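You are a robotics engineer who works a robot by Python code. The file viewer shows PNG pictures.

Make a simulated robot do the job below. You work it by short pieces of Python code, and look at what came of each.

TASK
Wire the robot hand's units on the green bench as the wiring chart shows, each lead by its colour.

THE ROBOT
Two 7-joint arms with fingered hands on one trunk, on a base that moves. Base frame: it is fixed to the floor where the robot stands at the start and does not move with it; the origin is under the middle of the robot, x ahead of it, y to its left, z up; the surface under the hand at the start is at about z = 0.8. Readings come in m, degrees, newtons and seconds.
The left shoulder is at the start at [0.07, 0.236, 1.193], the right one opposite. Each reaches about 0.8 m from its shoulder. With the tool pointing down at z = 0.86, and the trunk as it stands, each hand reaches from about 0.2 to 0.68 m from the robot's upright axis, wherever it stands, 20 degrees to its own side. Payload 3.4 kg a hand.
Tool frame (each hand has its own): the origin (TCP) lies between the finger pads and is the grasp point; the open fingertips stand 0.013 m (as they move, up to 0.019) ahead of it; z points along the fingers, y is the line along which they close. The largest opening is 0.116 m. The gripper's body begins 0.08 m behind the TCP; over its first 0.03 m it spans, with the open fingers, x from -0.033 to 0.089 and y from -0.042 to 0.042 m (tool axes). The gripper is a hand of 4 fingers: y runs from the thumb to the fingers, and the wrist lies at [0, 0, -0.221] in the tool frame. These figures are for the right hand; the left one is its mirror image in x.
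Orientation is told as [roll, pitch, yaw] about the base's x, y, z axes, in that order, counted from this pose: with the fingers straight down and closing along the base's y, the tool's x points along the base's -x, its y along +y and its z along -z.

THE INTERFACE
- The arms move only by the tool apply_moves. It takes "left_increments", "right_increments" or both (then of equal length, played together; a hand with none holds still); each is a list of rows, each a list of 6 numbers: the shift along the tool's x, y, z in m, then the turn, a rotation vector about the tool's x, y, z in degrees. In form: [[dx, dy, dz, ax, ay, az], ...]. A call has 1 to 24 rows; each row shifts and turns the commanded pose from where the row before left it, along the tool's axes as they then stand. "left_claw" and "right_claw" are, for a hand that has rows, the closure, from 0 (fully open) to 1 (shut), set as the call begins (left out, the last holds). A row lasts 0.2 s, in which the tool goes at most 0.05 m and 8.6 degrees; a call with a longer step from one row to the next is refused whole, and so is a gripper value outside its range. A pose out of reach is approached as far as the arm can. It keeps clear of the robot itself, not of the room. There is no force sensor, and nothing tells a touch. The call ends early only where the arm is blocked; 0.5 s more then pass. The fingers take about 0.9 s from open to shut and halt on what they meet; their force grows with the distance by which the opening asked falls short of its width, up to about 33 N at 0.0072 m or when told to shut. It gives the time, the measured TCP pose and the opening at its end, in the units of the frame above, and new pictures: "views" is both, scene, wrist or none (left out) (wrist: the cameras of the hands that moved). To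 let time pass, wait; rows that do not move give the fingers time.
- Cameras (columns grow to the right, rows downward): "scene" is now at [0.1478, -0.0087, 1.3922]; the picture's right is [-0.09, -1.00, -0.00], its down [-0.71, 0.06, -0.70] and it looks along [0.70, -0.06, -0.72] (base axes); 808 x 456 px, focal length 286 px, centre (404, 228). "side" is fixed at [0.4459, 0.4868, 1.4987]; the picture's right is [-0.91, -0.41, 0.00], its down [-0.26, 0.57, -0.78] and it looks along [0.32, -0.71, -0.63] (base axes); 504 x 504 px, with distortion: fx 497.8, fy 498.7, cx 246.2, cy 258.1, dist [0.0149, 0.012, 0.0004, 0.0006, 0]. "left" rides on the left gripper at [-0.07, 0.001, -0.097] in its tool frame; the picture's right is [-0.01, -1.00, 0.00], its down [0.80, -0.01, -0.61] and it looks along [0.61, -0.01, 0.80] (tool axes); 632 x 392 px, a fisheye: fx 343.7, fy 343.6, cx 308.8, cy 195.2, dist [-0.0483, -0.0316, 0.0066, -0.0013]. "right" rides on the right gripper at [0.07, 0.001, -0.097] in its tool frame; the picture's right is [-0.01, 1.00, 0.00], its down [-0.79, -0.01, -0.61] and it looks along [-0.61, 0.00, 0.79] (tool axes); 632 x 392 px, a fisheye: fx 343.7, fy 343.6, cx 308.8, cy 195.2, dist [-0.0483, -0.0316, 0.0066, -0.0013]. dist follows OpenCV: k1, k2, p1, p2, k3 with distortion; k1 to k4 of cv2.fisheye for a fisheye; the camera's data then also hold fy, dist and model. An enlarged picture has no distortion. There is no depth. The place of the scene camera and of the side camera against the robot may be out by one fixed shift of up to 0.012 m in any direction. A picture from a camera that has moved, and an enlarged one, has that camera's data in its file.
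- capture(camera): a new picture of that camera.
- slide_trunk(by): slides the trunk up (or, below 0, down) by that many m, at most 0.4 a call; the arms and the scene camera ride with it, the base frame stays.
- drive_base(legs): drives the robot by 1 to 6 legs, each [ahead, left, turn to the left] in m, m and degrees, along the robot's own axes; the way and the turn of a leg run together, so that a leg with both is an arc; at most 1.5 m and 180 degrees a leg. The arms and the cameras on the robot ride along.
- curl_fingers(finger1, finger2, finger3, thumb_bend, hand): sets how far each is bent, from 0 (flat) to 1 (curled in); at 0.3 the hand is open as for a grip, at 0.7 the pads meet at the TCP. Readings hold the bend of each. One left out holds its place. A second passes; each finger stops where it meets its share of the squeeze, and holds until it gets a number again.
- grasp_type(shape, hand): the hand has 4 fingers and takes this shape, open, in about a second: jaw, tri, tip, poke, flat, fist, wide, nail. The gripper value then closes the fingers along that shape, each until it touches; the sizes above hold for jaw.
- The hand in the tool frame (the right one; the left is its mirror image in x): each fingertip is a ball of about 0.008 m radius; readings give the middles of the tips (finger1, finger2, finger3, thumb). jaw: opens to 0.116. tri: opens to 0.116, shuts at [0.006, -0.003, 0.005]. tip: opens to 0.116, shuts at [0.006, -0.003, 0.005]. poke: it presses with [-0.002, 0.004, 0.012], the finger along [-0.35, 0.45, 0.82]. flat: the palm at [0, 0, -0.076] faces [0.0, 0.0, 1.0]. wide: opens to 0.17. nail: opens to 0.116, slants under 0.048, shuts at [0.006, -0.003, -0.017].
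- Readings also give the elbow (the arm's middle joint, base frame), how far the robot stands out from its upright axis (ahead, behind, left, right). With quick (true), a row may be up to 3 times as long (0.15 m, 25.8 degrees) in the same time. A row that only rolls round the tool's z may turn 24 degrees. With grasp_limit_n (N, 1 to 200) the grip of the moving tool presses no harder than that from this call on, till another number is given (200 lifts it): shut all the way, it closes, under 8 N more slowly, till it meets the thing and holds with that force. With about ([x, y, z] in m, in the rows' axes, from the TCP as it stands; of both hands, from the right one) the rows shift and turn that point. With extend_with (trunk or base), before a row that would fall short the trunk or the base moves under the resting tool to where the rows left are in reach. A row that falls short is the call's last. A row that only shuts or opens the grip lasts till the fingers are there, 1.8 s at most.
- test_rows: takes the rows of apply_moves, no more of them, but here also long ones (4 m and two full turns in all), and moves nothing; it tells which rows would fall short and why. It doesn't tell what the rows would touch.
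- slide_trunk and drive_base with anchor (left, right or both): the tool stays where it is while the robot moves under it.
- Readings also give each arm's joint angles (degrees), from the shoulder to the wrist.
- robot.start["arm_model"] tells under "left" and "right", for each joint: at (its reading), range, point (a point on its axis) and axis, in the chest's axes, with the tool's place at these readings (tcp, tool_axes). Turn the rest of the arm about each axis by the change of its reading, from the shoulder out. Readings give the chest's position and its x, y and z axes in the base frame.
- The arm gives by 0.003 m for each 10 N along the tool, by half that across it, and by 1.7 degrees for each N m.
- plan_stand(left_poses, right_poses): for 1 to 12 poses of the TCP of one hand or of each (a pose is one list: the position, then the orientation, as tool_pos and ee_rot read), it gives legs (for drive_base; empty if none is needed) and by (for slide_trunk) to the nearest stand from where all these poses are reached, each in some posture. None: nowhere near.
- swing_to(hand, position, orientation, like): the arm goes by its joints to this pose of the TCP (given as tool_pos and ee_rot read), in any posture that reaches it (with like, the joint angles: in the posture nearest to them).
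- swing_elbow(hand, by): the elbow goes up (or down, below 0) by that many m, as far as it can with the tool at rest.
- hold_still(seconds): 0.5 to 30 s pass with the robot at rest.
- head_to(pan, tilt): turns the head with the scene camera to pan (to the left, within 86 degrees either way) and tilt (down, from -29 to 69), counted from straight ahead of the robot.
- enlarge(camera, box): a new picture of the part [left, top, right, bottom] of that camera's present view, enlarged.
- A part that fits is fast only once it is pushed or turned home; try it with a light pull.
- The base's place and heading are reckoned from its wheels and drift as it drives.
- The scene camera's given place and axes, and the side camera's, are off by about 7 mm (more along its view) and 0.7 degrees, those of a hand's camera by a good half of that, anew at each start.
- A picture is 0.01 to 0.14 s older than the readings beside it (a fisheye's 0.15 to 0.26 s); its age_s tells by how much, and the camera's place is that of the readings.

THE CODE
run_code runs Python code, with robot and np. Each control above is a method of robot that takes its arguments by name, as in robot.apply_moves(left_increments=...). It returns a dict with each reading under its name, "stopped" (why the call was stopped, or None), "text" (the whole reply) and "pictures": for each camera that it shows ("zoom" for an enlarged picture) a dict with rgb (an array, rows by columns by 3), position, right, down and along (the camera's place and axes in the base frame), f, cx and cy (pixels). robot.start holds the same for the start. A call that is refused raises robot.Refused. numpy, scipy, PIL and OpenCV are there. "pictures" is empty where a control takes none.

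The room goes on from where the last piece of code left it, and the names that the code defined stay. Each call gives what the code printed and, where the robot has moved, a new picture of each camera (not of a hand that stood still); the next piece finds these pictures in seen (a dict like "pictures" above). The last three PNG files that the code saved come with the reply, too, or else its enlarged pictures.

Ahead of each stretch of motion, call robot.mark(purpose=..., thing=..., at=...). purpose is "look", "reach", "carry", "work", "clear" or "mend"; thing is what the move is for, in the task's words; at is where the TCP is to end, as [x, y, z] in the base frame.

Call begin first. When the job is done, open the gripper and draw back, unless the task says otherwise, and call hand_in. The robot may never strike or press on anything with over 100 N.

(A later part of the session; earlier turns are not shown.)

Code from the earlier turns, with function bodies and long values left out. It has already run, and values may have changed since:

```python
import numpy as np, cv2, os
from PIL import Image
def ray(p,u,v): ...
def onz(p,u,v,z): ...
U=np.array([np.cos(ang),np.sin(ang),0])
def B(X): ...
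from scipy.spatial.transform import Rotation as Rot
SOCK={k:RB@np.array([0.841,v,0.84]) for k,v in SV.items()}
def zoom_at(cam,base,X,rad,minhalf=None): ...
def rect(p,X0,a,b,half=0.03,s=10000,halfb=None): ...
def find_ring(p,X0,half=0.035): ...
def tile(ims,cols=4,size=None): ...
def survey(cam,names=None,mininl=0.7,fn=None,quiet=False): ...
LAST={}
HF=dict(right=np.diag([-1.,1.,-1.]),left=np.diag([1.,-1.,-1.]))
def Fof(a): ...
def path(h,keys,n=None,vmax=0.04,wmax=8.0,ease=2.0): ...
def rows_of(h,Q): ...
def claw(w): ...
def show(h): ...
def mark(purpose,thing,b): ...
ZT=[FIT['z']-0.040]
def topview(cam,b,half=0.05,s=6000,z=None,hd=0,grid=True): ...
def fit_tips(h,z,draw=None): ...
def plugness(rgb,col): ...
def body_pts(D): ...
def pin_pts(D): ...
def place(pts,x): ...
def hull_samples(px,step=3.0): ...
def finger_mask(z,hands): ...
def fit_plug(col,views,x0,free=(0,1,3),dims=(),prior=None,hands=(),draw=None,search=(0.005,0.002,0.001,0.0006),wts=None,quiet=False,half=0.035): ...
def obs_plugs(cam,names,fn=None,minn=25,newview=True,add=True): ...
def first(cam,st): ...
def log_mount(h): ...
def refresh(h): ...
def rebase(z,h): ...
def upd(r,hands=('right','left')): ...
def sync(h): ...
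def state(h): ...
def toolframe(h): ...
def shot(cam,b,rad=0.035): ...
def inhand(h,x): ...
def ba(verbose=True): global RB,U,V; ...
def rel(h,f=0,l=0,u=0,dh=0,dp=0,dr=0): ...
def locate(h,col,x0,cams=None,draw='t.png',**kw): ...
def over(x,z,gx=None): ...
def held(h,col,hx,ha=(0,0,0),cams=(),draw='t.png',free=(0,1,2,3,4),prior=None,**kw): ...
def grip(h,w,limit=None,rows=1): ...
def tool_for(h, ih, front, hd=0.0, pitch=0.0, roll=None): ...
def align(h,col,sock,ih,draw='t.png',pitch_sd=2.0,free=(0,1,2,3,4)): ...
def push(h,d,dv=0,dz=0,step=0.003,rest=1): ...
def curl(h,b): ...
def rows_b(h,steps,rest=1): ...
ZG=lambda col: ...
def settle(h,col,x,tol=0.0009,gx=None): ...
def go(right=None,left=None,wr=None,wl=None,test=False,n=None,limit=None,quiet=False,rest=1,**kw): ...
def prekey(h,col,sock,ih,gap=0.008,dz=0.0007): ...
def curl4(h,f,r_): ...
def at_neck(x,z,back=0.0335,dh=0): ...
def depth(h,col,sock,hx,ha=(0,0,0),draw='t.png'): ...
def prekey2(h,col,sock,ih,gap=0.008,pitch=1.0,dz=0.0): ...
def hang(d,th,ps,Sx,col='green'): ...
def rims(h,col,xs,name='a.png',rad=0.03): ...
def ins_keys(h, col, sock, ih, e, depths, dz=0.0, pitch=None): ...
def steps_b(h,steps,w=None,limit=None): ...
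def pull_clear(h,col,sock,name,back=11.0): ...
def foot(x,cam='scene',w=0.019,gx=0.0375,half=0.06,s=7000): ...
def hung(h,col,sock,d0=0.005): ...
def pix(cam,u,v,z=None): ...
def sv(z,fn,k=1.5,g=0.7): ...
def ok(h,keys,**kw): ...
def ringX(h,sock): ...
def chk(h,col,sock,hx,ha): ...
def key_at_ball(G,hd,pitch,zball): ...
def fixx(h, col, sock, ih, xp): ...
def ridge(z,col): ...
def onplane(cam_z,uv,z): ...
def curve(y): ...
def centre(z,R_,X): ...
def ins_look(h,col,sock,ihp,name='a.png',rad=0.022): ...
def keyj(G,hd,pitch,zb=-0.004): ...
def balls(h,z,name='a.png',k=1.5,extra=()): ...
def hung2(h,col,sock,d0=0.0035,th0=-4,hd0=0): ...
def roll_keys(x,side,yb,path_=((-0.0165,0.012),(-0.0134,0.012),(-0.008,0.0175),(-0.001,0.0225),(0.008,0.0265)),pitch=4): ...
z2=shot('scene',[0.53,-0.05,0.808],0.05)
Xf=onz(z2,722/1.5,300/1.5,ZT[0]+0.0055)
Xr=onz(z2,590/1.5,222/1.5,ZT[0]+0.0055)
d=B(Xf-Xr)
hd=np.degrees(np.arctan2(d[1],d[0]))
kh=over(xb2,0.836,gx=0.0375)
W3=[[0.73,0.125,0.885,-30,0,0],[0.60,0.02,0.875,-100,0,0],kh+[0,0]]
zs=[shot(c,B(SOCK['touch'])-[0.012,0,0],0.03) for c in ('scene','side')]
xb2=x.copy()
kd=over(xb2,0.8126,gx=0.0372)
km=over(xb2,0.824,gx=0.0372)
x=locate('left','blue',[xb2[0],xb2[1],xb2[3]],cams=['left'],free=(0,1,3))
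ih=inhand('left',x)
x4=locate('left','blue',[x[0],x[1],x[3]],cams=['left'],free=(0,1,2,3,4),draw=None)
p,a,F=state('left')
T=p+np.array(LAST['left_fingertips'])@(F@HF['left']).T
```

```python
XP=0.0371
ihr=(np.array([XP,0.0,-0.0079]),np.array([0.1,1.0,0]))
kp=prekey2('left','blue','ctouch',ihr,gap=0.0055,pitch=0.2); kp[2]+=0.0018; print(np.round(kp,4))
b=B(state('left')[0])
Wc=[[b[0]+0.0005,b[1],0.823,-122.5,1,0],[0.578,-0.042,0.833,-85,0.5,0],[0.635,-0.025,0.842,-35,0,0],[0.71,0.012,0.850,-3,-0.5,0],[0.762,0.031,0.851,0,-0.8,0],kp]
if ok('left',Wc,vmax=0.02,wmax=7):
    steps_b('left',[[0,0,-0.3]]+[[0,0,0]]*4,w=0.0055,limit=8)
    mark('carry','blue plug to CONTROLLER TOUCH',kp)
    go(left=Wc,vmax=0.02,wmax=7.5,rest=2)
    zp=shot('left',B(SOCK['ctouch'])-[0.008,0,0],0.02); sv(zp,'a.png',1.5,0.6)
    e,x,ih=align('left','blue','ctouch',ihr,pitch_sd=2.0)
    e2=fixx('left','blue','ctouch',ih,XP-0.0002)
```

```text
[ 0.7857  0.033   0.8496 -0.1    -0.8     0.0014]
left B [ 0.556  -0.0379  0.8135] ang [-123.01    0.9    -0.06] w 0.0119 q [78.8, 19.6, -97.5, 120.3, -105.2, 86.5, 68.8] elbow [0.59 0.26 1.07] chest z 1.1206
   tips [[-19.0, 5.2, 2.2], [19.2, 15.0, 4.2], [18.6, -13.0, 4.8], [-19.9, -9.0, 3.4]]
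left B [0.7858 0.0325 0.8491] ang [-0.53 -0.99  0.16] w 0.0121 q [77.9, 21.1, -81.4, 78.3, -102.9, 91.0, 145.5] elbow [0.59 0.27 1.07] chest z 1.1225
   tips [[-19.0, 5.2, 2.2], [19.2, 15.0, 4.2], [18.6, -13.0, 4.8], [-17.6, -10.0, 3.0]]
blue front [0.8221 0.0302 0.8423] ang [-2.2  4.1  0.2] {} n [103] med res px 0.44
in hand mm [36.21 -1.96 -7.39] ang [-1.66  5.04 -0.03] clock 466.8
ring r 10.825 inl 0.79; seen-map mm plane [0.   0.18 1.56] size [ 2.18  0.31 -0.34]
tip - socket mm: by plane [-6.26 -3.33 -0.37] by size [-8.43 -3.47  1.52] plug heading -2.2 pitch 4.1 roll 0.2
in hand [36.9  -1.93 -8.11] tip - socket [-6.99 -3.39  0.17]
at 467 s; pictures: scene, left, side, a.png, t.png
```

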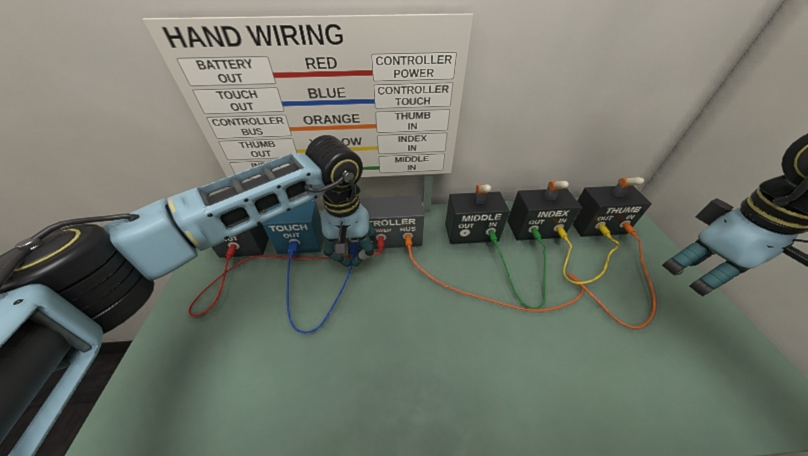

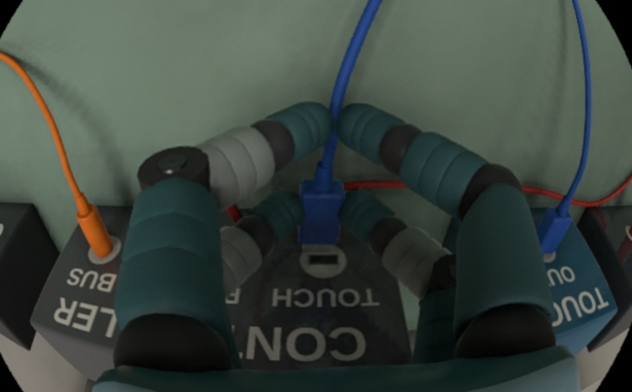

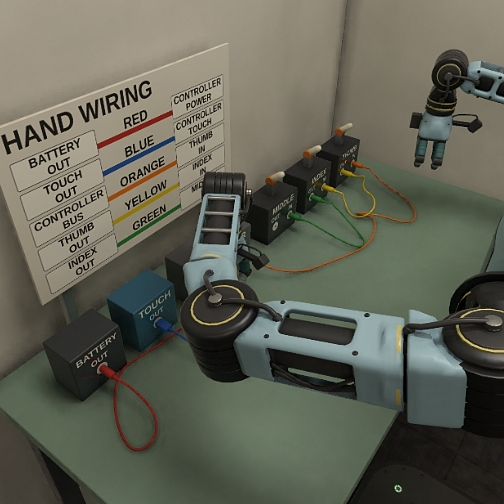

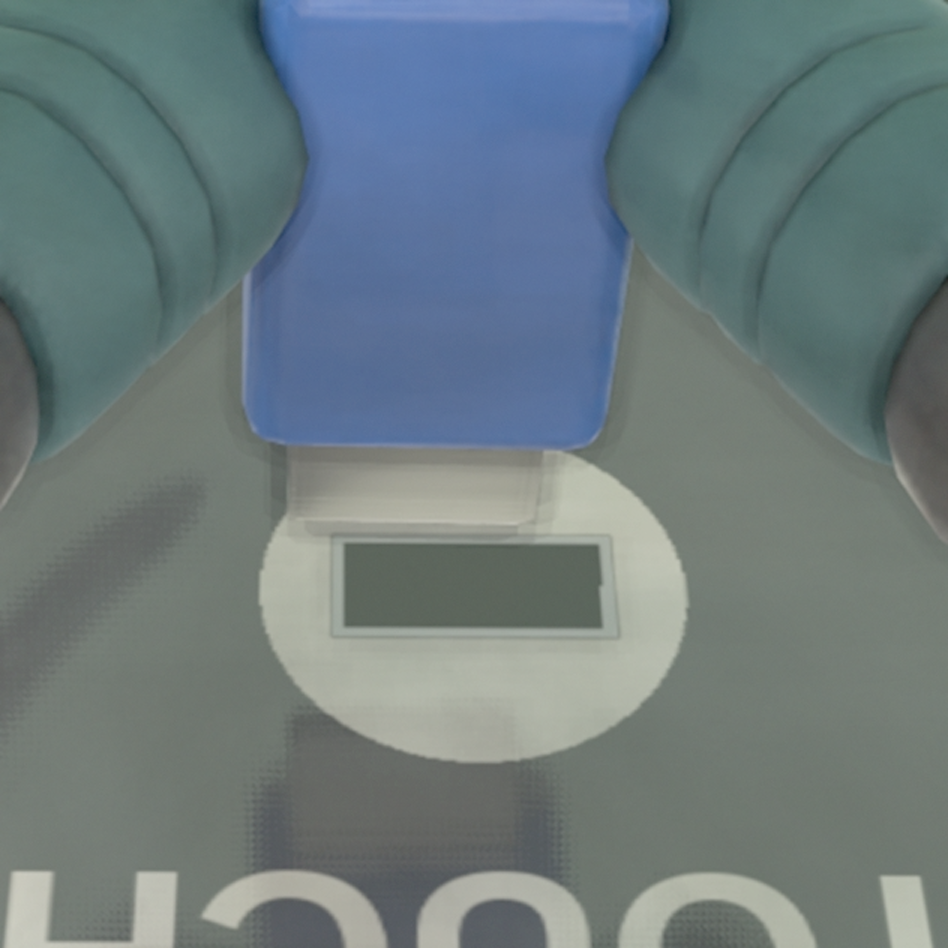

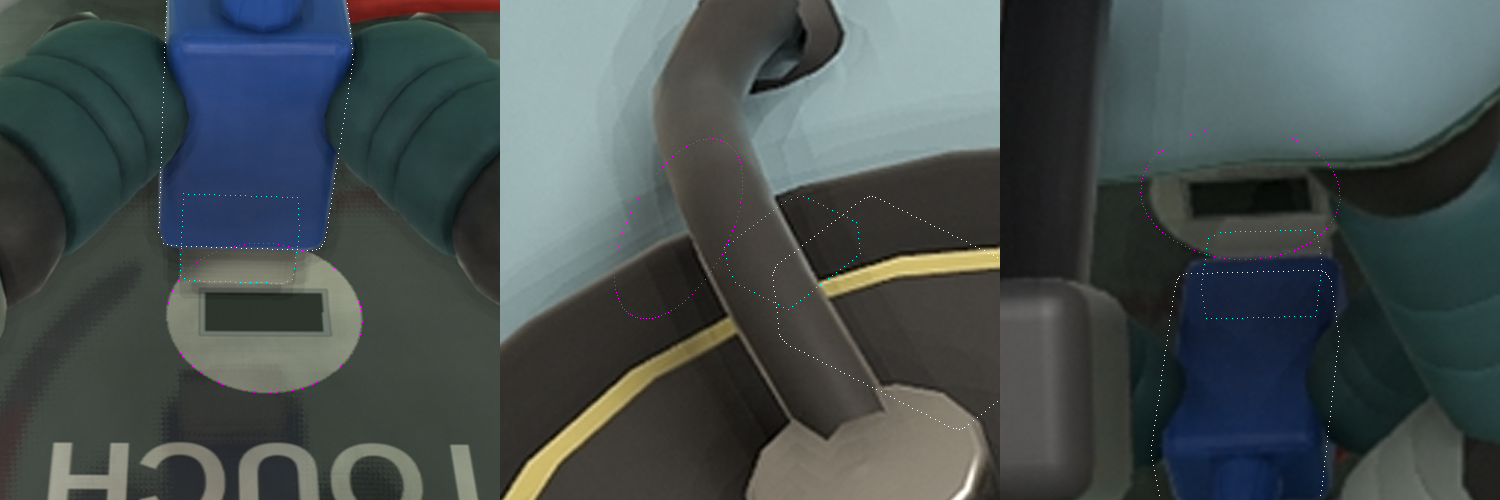

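```python
def onface(z,u,v,S):
    o,d=ray(z,u,v); return o+d*((S-o)@U)/(d@U)
def refl(z,S,slot,direct,mirror,k=1.5):
    C0=np.mean([onface(z,u/k,v/k,S) for u,v in slot],0); A=B(onface(z,direct[0]/k,direct[1]/k,S)-C0); R_=B(onface(z,mirror[0]/k,mirror[1]/k,S)-C0); c=B(z['position']-C0); D=-c[0]
    g=(R_[2]-A[2])*D/((c[2]-A[2])+(c[2]-R_[2])); zt=A[2]+(c[2]-A[2])*g/D; y=A[1]+(c[1]-A[1])*g/D
    cs=[B(onface(z,u/k,v/k,S)-C0)*1000 for u,v in slot]
    print('gap %.2f top edge z %.2f y %.2f'%(g*1000,zt*1000,y*1000),'slot',np.round(cs,2)[:,1:].tolist(),'slot-map',(B(C0-S)*1000).round(2))
refl(zp,SOCK['ctouch'],[(345,543),(598,545),(603,629),(344,627)],(412,522),(402,712))
zs_=shot('scene',B(SOCK['ctouch'])-[0.012,0,0],0.02); sv(zs_,'a.png',1.5,0.55)
z=shot('left',B(SOCK['ctouch'])-[0.025,0,0],0.03)
x,D,ims=fit_plug('blue',[z],x,free=(0,1,2,3,4,5),hands=['left'],search=(0.002,0.001,0.0006),draw='t.png'); print(inhand('left',x))
```

```text
gap 7.21 top edge z 2.27 y -3.26 slot [[-6.49, -2.83], [6.57, -2.75], [6.46, 2.82], [-6.54, 2.75]] slot-map [0.   0.16 1.3 ]
blue front [0.8233 0.0301 0.8414] ang [-3.   2.  -2.5] {} n [110] med res px 0.39
(array([ 0.0373, -0.0021, -0.0084]), array([-2.4723,  3.0134, -2.7338]))
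at 467 s; pictures: a.png, t.png
```

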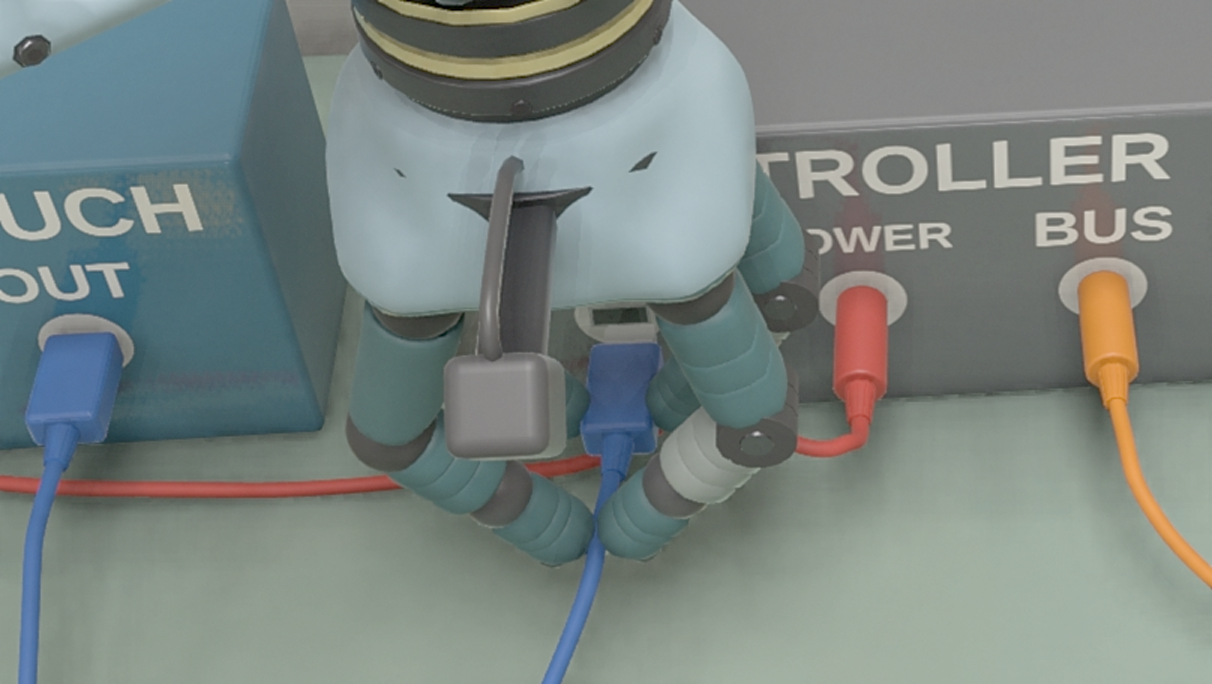

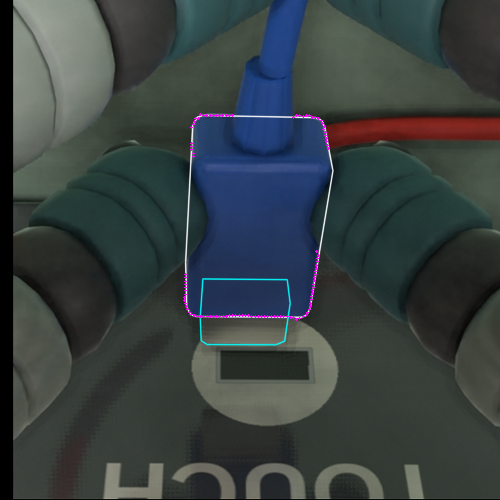

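```python
mark('work','blue plug into CONTROLLER TOUCH',B(SOCK['ctouch'])-[0.037,-0.001,-0.007])
ihr=(np.array([0.0371,-0.00205,-0.0082]),np.array([-2.2,3.4,-2.2]))
e=np.array([-0.0072,-0.0033,0.0007])
p,a,F=state('left'); Fp=F@Rot.from_euler('ZYX',ihr[1],degrees=True).as_matrix(); Sb=B(p+F@ihr[0]+Fp[:,0]*0.010)-e
k=tool_for('left',ihr,Sb+[-0.0022-0.010,0,-0.0001],hd=0,pitch=0.3,roll=0); print(np.round(k,4))
go(left=[k],vmax=0.003,wmax=1.2,rest=2)
zp=shot('left',B(SOCK['ctouch'])-[0.008,0,0],0.02); sv(zp,'a.png',1.5,0.6)
e,x,ih=align('left','blue','ctouch',ihr,pitch_sd=2.0,draw=None,free=(0,1,2,3,4,5))
e2=fixx('left','blue','ctouch',ih,0.0371)
```

```text
[ 0.7905  0.0333  0.8465  2.0711 -3.1798  2.0826]
left B [0.7906 0.033  0.8463] ang [ 1.86 -3.    1.88] w 0.0121 q [78.2, 20.2, -82.5, 78.0, -105.1, 90.8, 148.8] elbow [0.59 0.26 1.07] chest z 1.1225
   tips [[-19.0, 5.2, 2.2], [19.2, 15.0, 4.2], [18.6, -13.0, 4.8], [-17.6, -10.0, 3.0]]
blue front [0.8279 0.0324 0.8402] ang [-0.5  0.8 -0.4] {} n [106] med res px 0.25
in hand mm [36.85 -2.11 -7.92] ang [-2.46  3.7  -2.38] clock 468.5
ring r 11.054 inl 0.68; seen-map mm plane [ 0.   -0.01 -0.58] size [-0.36 -0.04 -0.27]
tip - socket mm: by plane [-0.49 -0.64  0.23] by size [-0.12 -0.6  -0.08] plug heading -0.5 pitch 0.8 roll -0.4
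in hand [37.1  -2.1  -8.18] tip - socket [ 0.01 -0.59 -0.21]
at 469 s; pictures: scene, left, side, a.png
```

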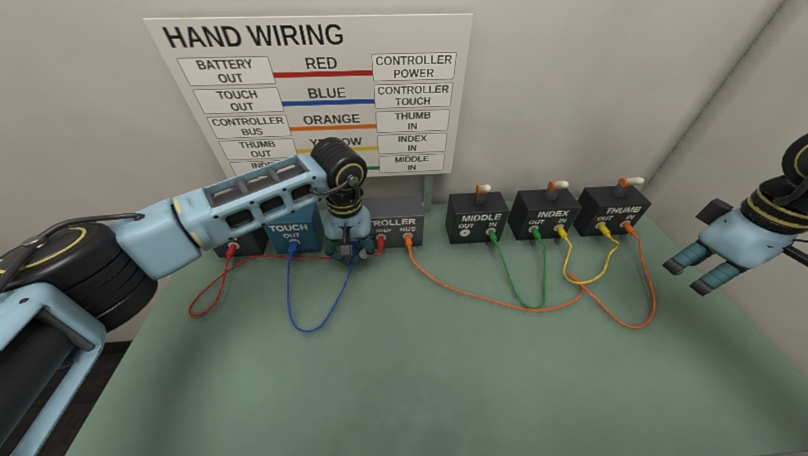

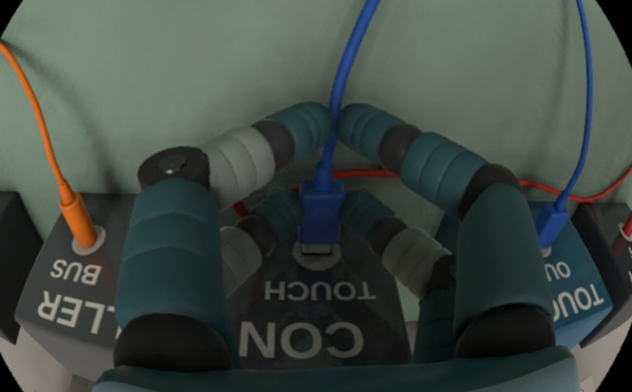

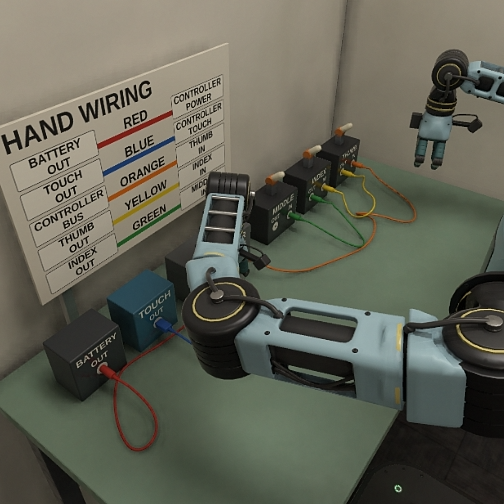

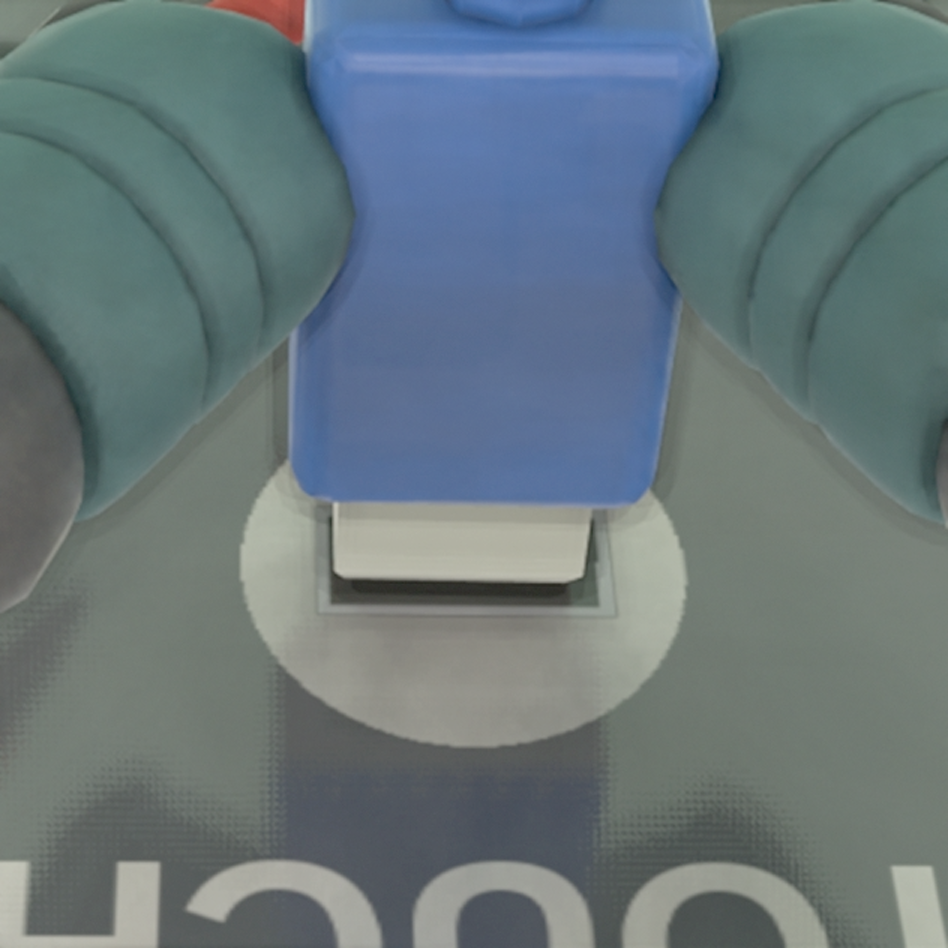

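```python
steps_b('left',[[0.2,0.4,-0.2],[1.4,0,0],[1.7,0,0],[1.7,0,0],[1.7,0,0],[0,0,0],[0,0,0]],limit=12)
x,ih=ins_look('left','blue','ctouch',ih,rad=0.024)
```

```text
left B [0.7953 0.0337 0.8466] ang [ 1.81 -2.86  1.92] w 0.011 q [78.3, 19.4, -82.5, 75.8, -105.0, 90.7, 147.4] elbow [0.59 0.26 1.07] chest z 1.121
   tips [[-18.5, 4.8, 2.0], [19.2, 15.0, 4.2], [18.6, -13.0, 4.8], [-17.6, -10.0, 3.0]]
blue front [0.8324 0.0331 0.8394] ang [-0.7  0.7 -0.3] {} n [107] med res px 0.24
in hand mm [36.72 -2.08 -8.94] ang [-2.66  3.45 -2.39] clock 470.0
if on axis: depth 3.6 lateral -0.05 in hand [36.1 -2.1 -8.2] | raw front-socket [-5.8  0.  -0.7] TCP-socket [-42.9   0.6   6.5]
at 470 s; pictures: scene, left, side, a.png
```

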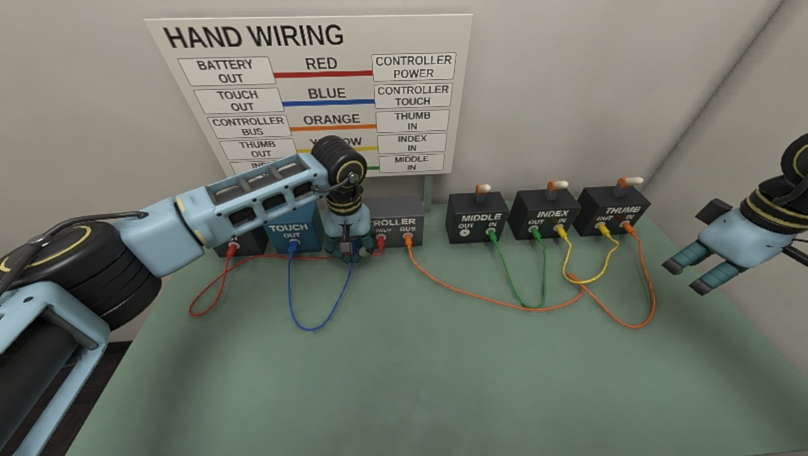

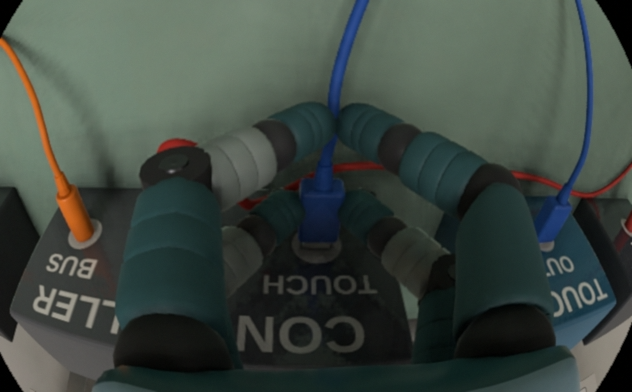

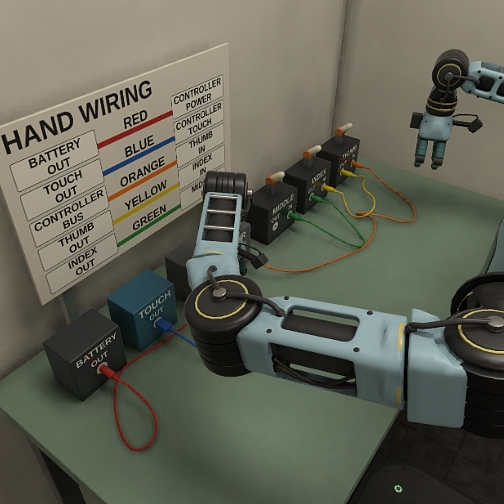

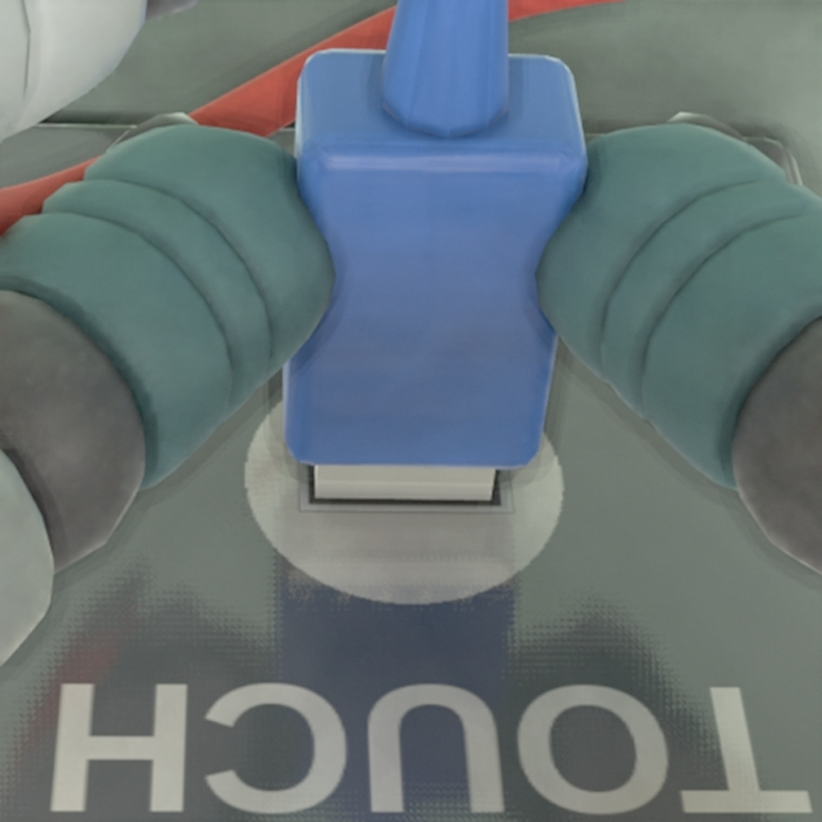

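```python
zs_=shot('scene',B(SOCK['ctouch'])-[0.03,0.01,0.015],0.02); sv(zs_,'a.png',1.6,0.55)
p=robot.capture(camera='left')['pictures']['left']; sv(p,'b.png',2,0.6)
```

```text
at 470 s; pictures: a.png, b.png
```

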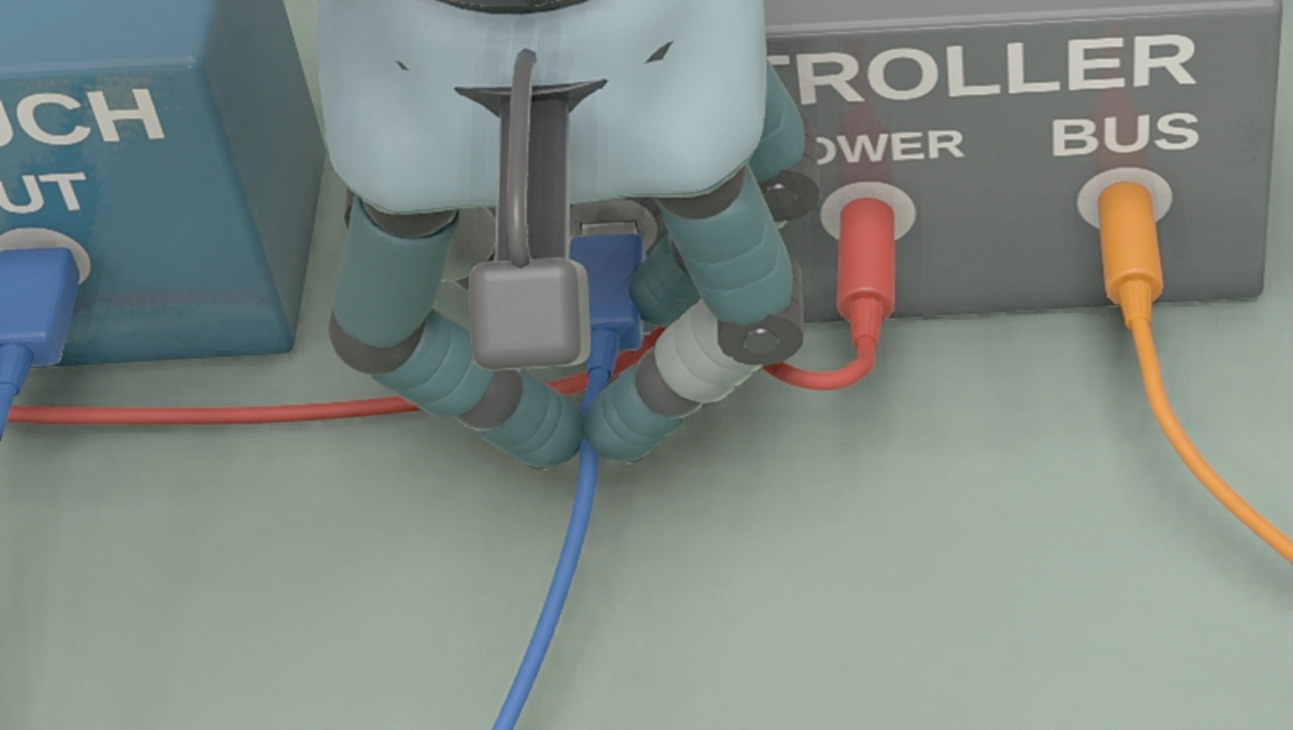

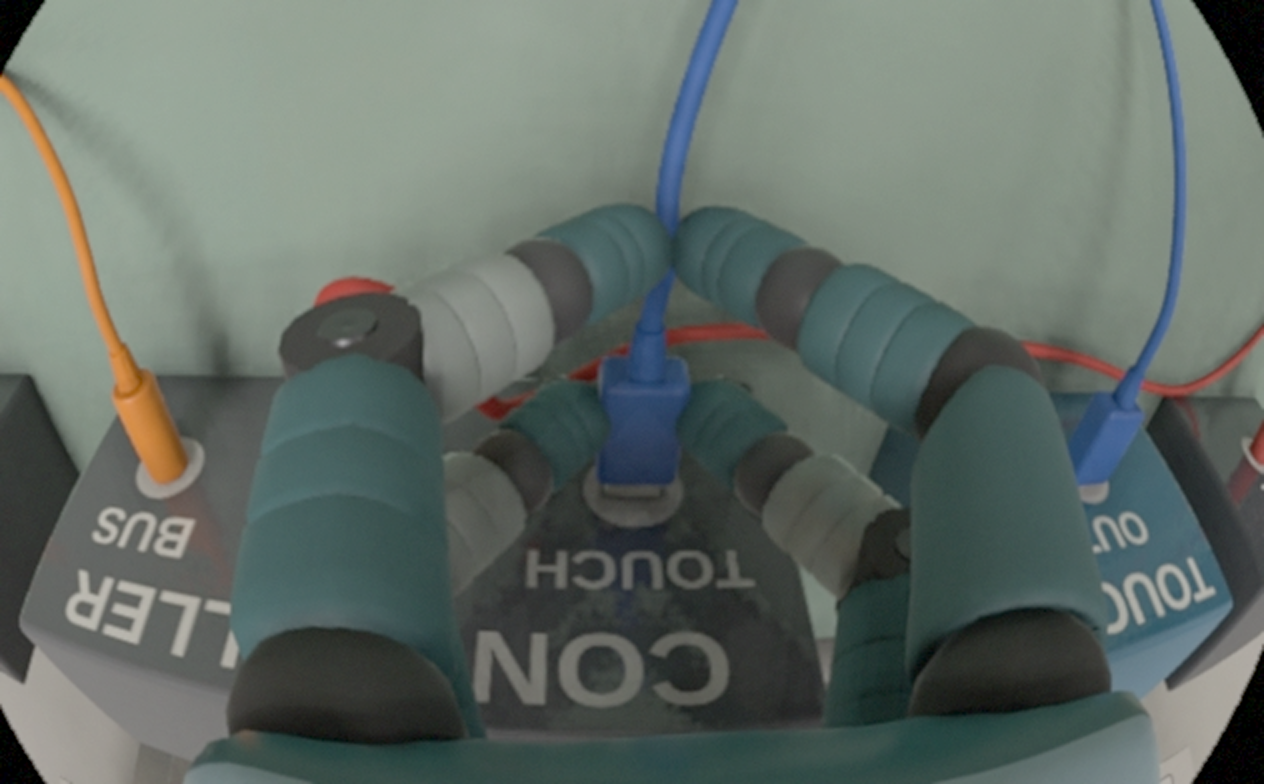

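```python
steps_b('left',[[1.2,0,0],[1.5,0,0],[1.5,0,0],[1.5,0,0],[1.5,0,0],[1.3,0,0],[0,0,0],[0,0,0]],limit=20)
x,ih=ins_look('left','blue','ctouch',ih,rad=0.024)
```

```text
left B [0.8025 0.033  0.8465] ang [ 2.09 -2.94  1.87] w 0.0113 q [78.5, 18.3, -82.5, 73.3, -105.0, 90.4, 146.3] elbow [0.59 0.26 1.07] chest z 1.1217
   tips [[-18.5, 4.8, 2.0], [18.9, 13.8, 3.2], [18.6, -13.0, 4.8], [-17.6, -10.0, 3.0]]
blue front [0.8388 0.0326 0.84  ] ang [-0.3  0.5 -0.4] {} n [99] med res px 0.39
in hand mm [35.93 -2.05 -8.24] ang [-2.55  3.31 -2.39] clock 472.0
if on axis: depth 0.9 lateral -9.46 in hand [18.2 -2.9 10.3] | raw front-socket [  9.4  -7.3 -17.6] TCP-socket [-26.9  -6.9 -11.2]
at 472 s; pictures: scene, left, side, a.png
```

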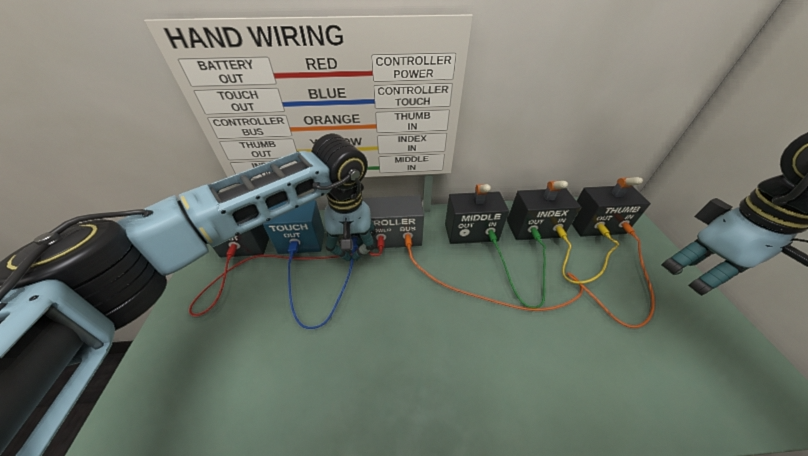

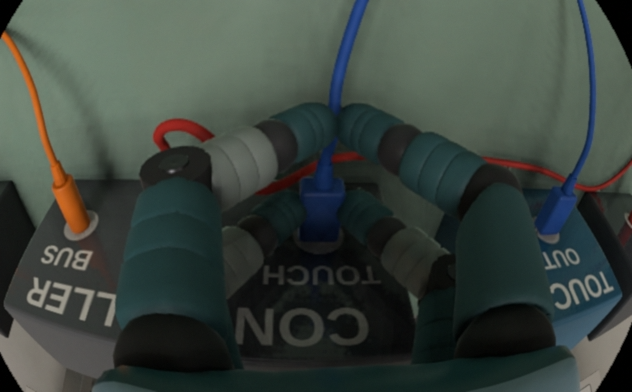

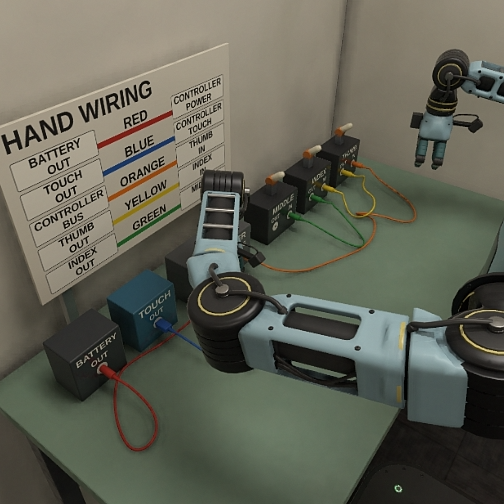

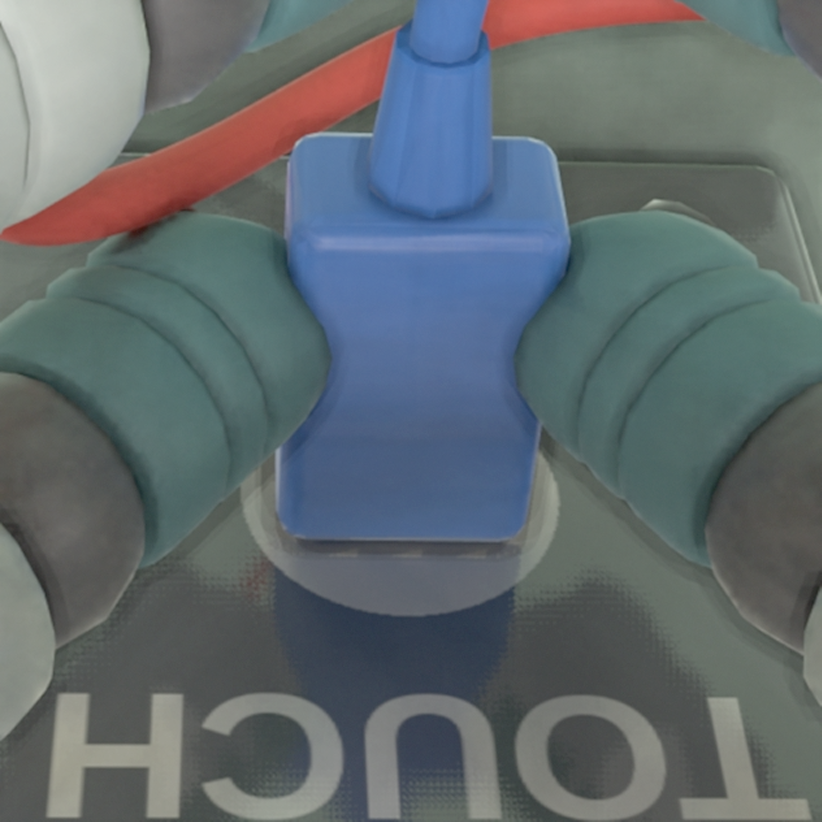

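```python
steps_b('left',[[0.8,0.1,0],[0.8,0,0],[0,0,0],[0,0,0]])
z=shot('left',B(SOCK['ctouch'])-[0.008,0,0],0.024); sv(z,'a.png',1.3,0.6)
x,ih,zs=held('left','blue',ih[0],ih[1],draw=None,prior={4:3.0})
```

```text
left B [0.8027 0.033  0.8466] ang [ 2.06 -2.85  1.88] w 0.0113 q [78.5, 18.1, -82.5, 72.9, -104.9, 90.4, 146.1] elbow [0.59 0.26 1.07] chest z 1.1217
   tips [[-18.5, 4.8, 2.0], [18.9, 13.8, 3.2], [18.6, -13.0, 4.8], [-17.6, -10.0, 3.0]]
blue front [0.8388 0.0323 0.84  ] ang [-0.8  0.9 -0.4] {} n [95] med res px 0.35
in hand mm [35.66 -2.19 -8.37] ang [-2.95  3.65 -2.41] clock 472.8
at 473 s; pictures: scene, side, a.png
```

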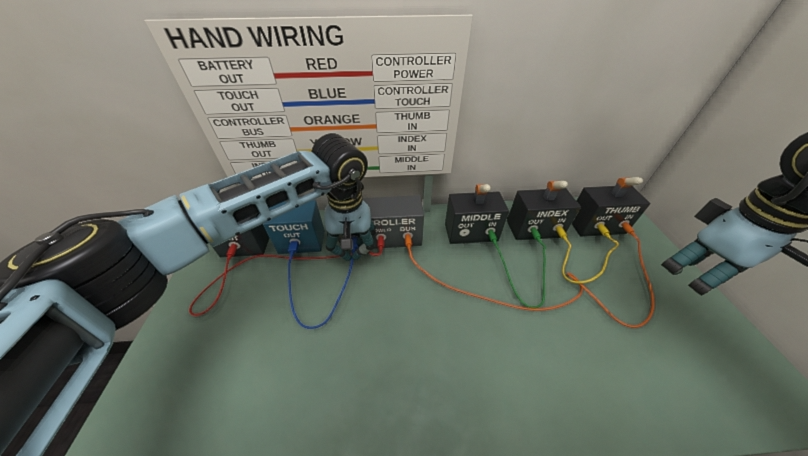

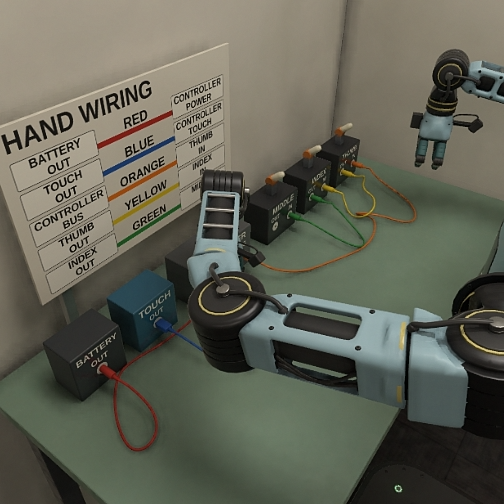

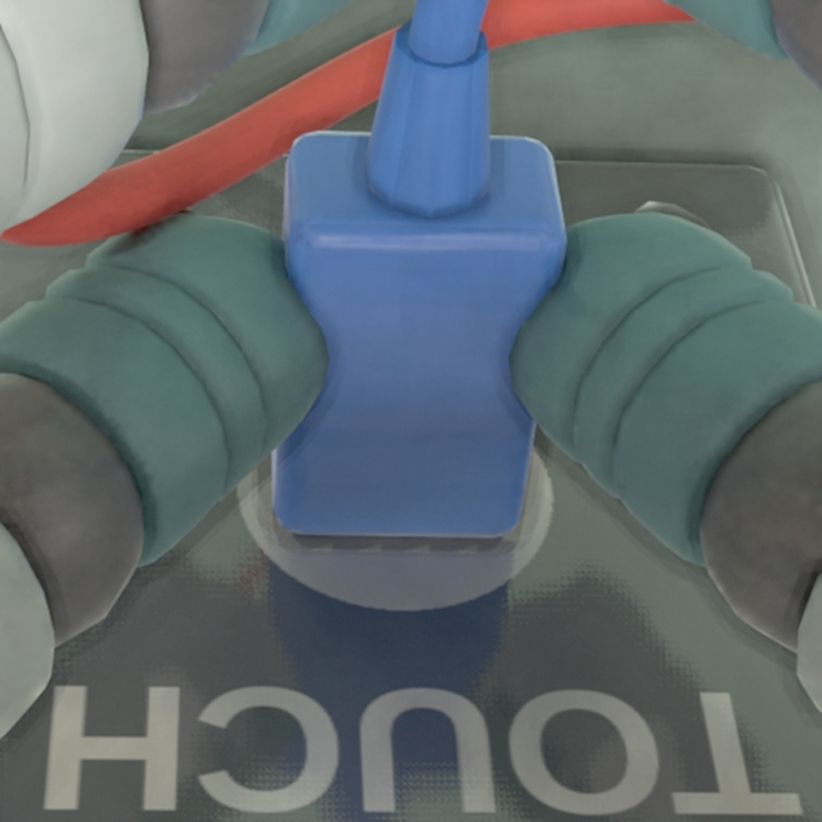

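```python
b=B(state('left')[0]); mark('work','blue plug (light pull)',b+[-0.003,0,0])
steps_b('left',[[-2.0,0,0],[-2.0,0,0],[-1.7,0,0],[-1.3,0,0],[0,0,0]],limit=4)
z=shot('left',B(SOCK['ctouch'])-[0.008,0,0],0.024); sv(z,'b.png',1.3,0.6)
mark('clear','blue plug',B(state('left')[0])+[-0.008,0,0.04])
steps_b('left',[[0,0,0],[0,0,0.5],[0,0,7],[-1,0,12],[-3,0,13],[-4,0,8],[0,0,0],[0,0,0]],w=0.028)
xx=np.r_[B(SOCK['ctouch']),0,-1,0]; ihh=inhand('left',xx); depth('left','blue','ctouch',ihh[0],ihh[1])
```

```text
left B [0.8017 0.0326 0.8459] ang [ 2.24 -3.13  1.81] w 0.0097 q [78.5, 18.8, -82.5, 74.6, -105.2, 90.4, 147.2] elbow [0.59 0.26 1.07] chest z 1.1209
   tips [[-19.1, 5.9, 3.2], [19.0, 14.6, 5.0], [18.6, -13.0, 4.8], [-18.7, -9.9, 3.3]]
left B [0.7932 0.0333 0.8867] ang [ 2.27 -3.17  1.86] w 0.0282 q [81.7, 20.3, -80.3, 78.6, -102.9, 94.9, 149.2] elbow [0.59 0.27 1.09] chest z 1.1209
   tips [[-20.3, 21.7, 4.8], [19.1, 21.8, 4.5], [18.9, -22.4, 4.4], [-18.8, -21.6, 3.9]]
blue front [0.8375 0.0326 0.8409] ang [-0.3 -0.1 -0. ] {} n [183] med res px 0.30
in hand mm [ 41.64  -4.02 -48.12] ang [-2.63  2.96 -2.  ] clock 476.4
ring r 10.55 inl 0.15; front - face (mm): [array([-13.44,  -0.59,   0.  ]), array([-14.04,  -0.62,   0.  ])] raw [ -0.86   0.75 -15.32]
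at 476 s; pictures: scene, left, side, b.png, t.png
```

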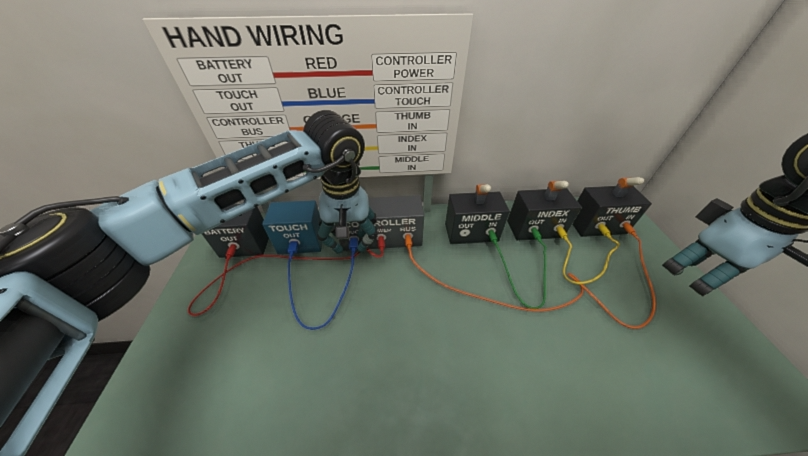

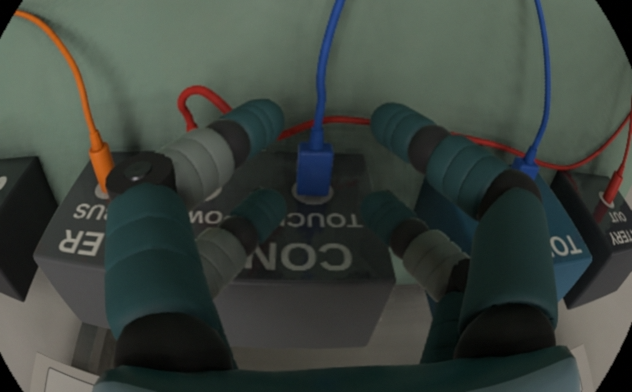

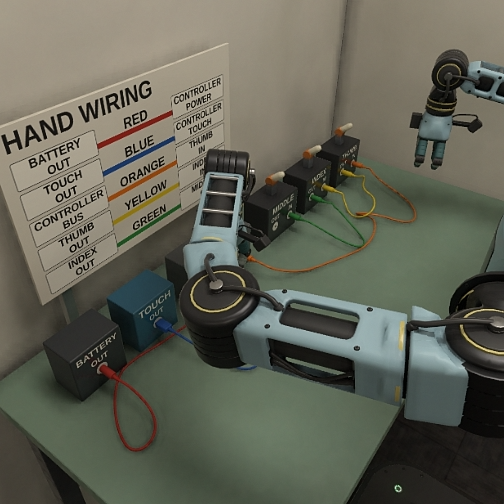

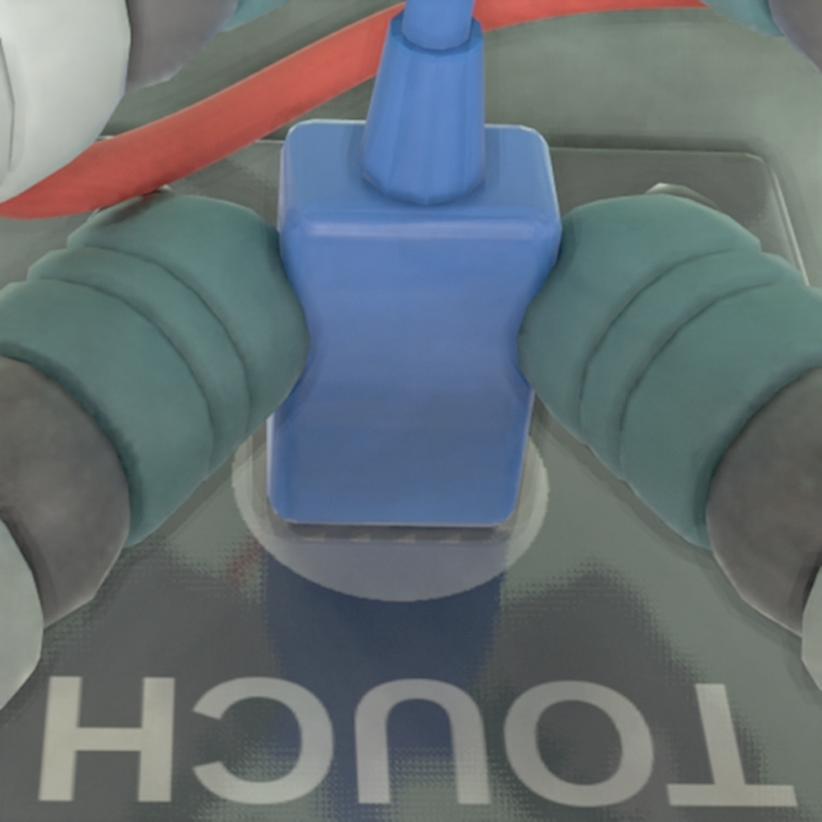

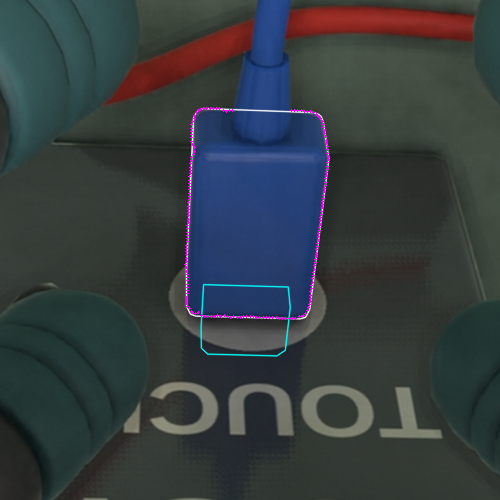

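```python
zs_=shot('scene',B(SOCK['ctouch'])-[0.03,0.01,0.0],0.02); sv(zs_,'a.png',1.6,0.55)
W4=[[0.775,0.045,0.925,0,0,0],[0.70,0.22,0.955,-10,0,0],[0.64,0.40,0.96,-20,0,0]]
print(ok('left',W4)); show('right')
```

```text
True
right B [ 0.62   -0.5013  0.94  ] ang [19.66 -0.34 -0.09] w 0.0243 q [109.9, 98.2, -100.7, 112.6, -89.3, 98.9, 85.1] elbow [ 0.32 -0.55  1.11] chest z 1.1209
   tips [[19.6, 20.3, -16.9], [-18.7, 20.6, -17.3], [-19.5, -20.2, -18.3], [19.6, -20.5, -17.5]]
at 476 s; pictures: scene, side, a.png
```

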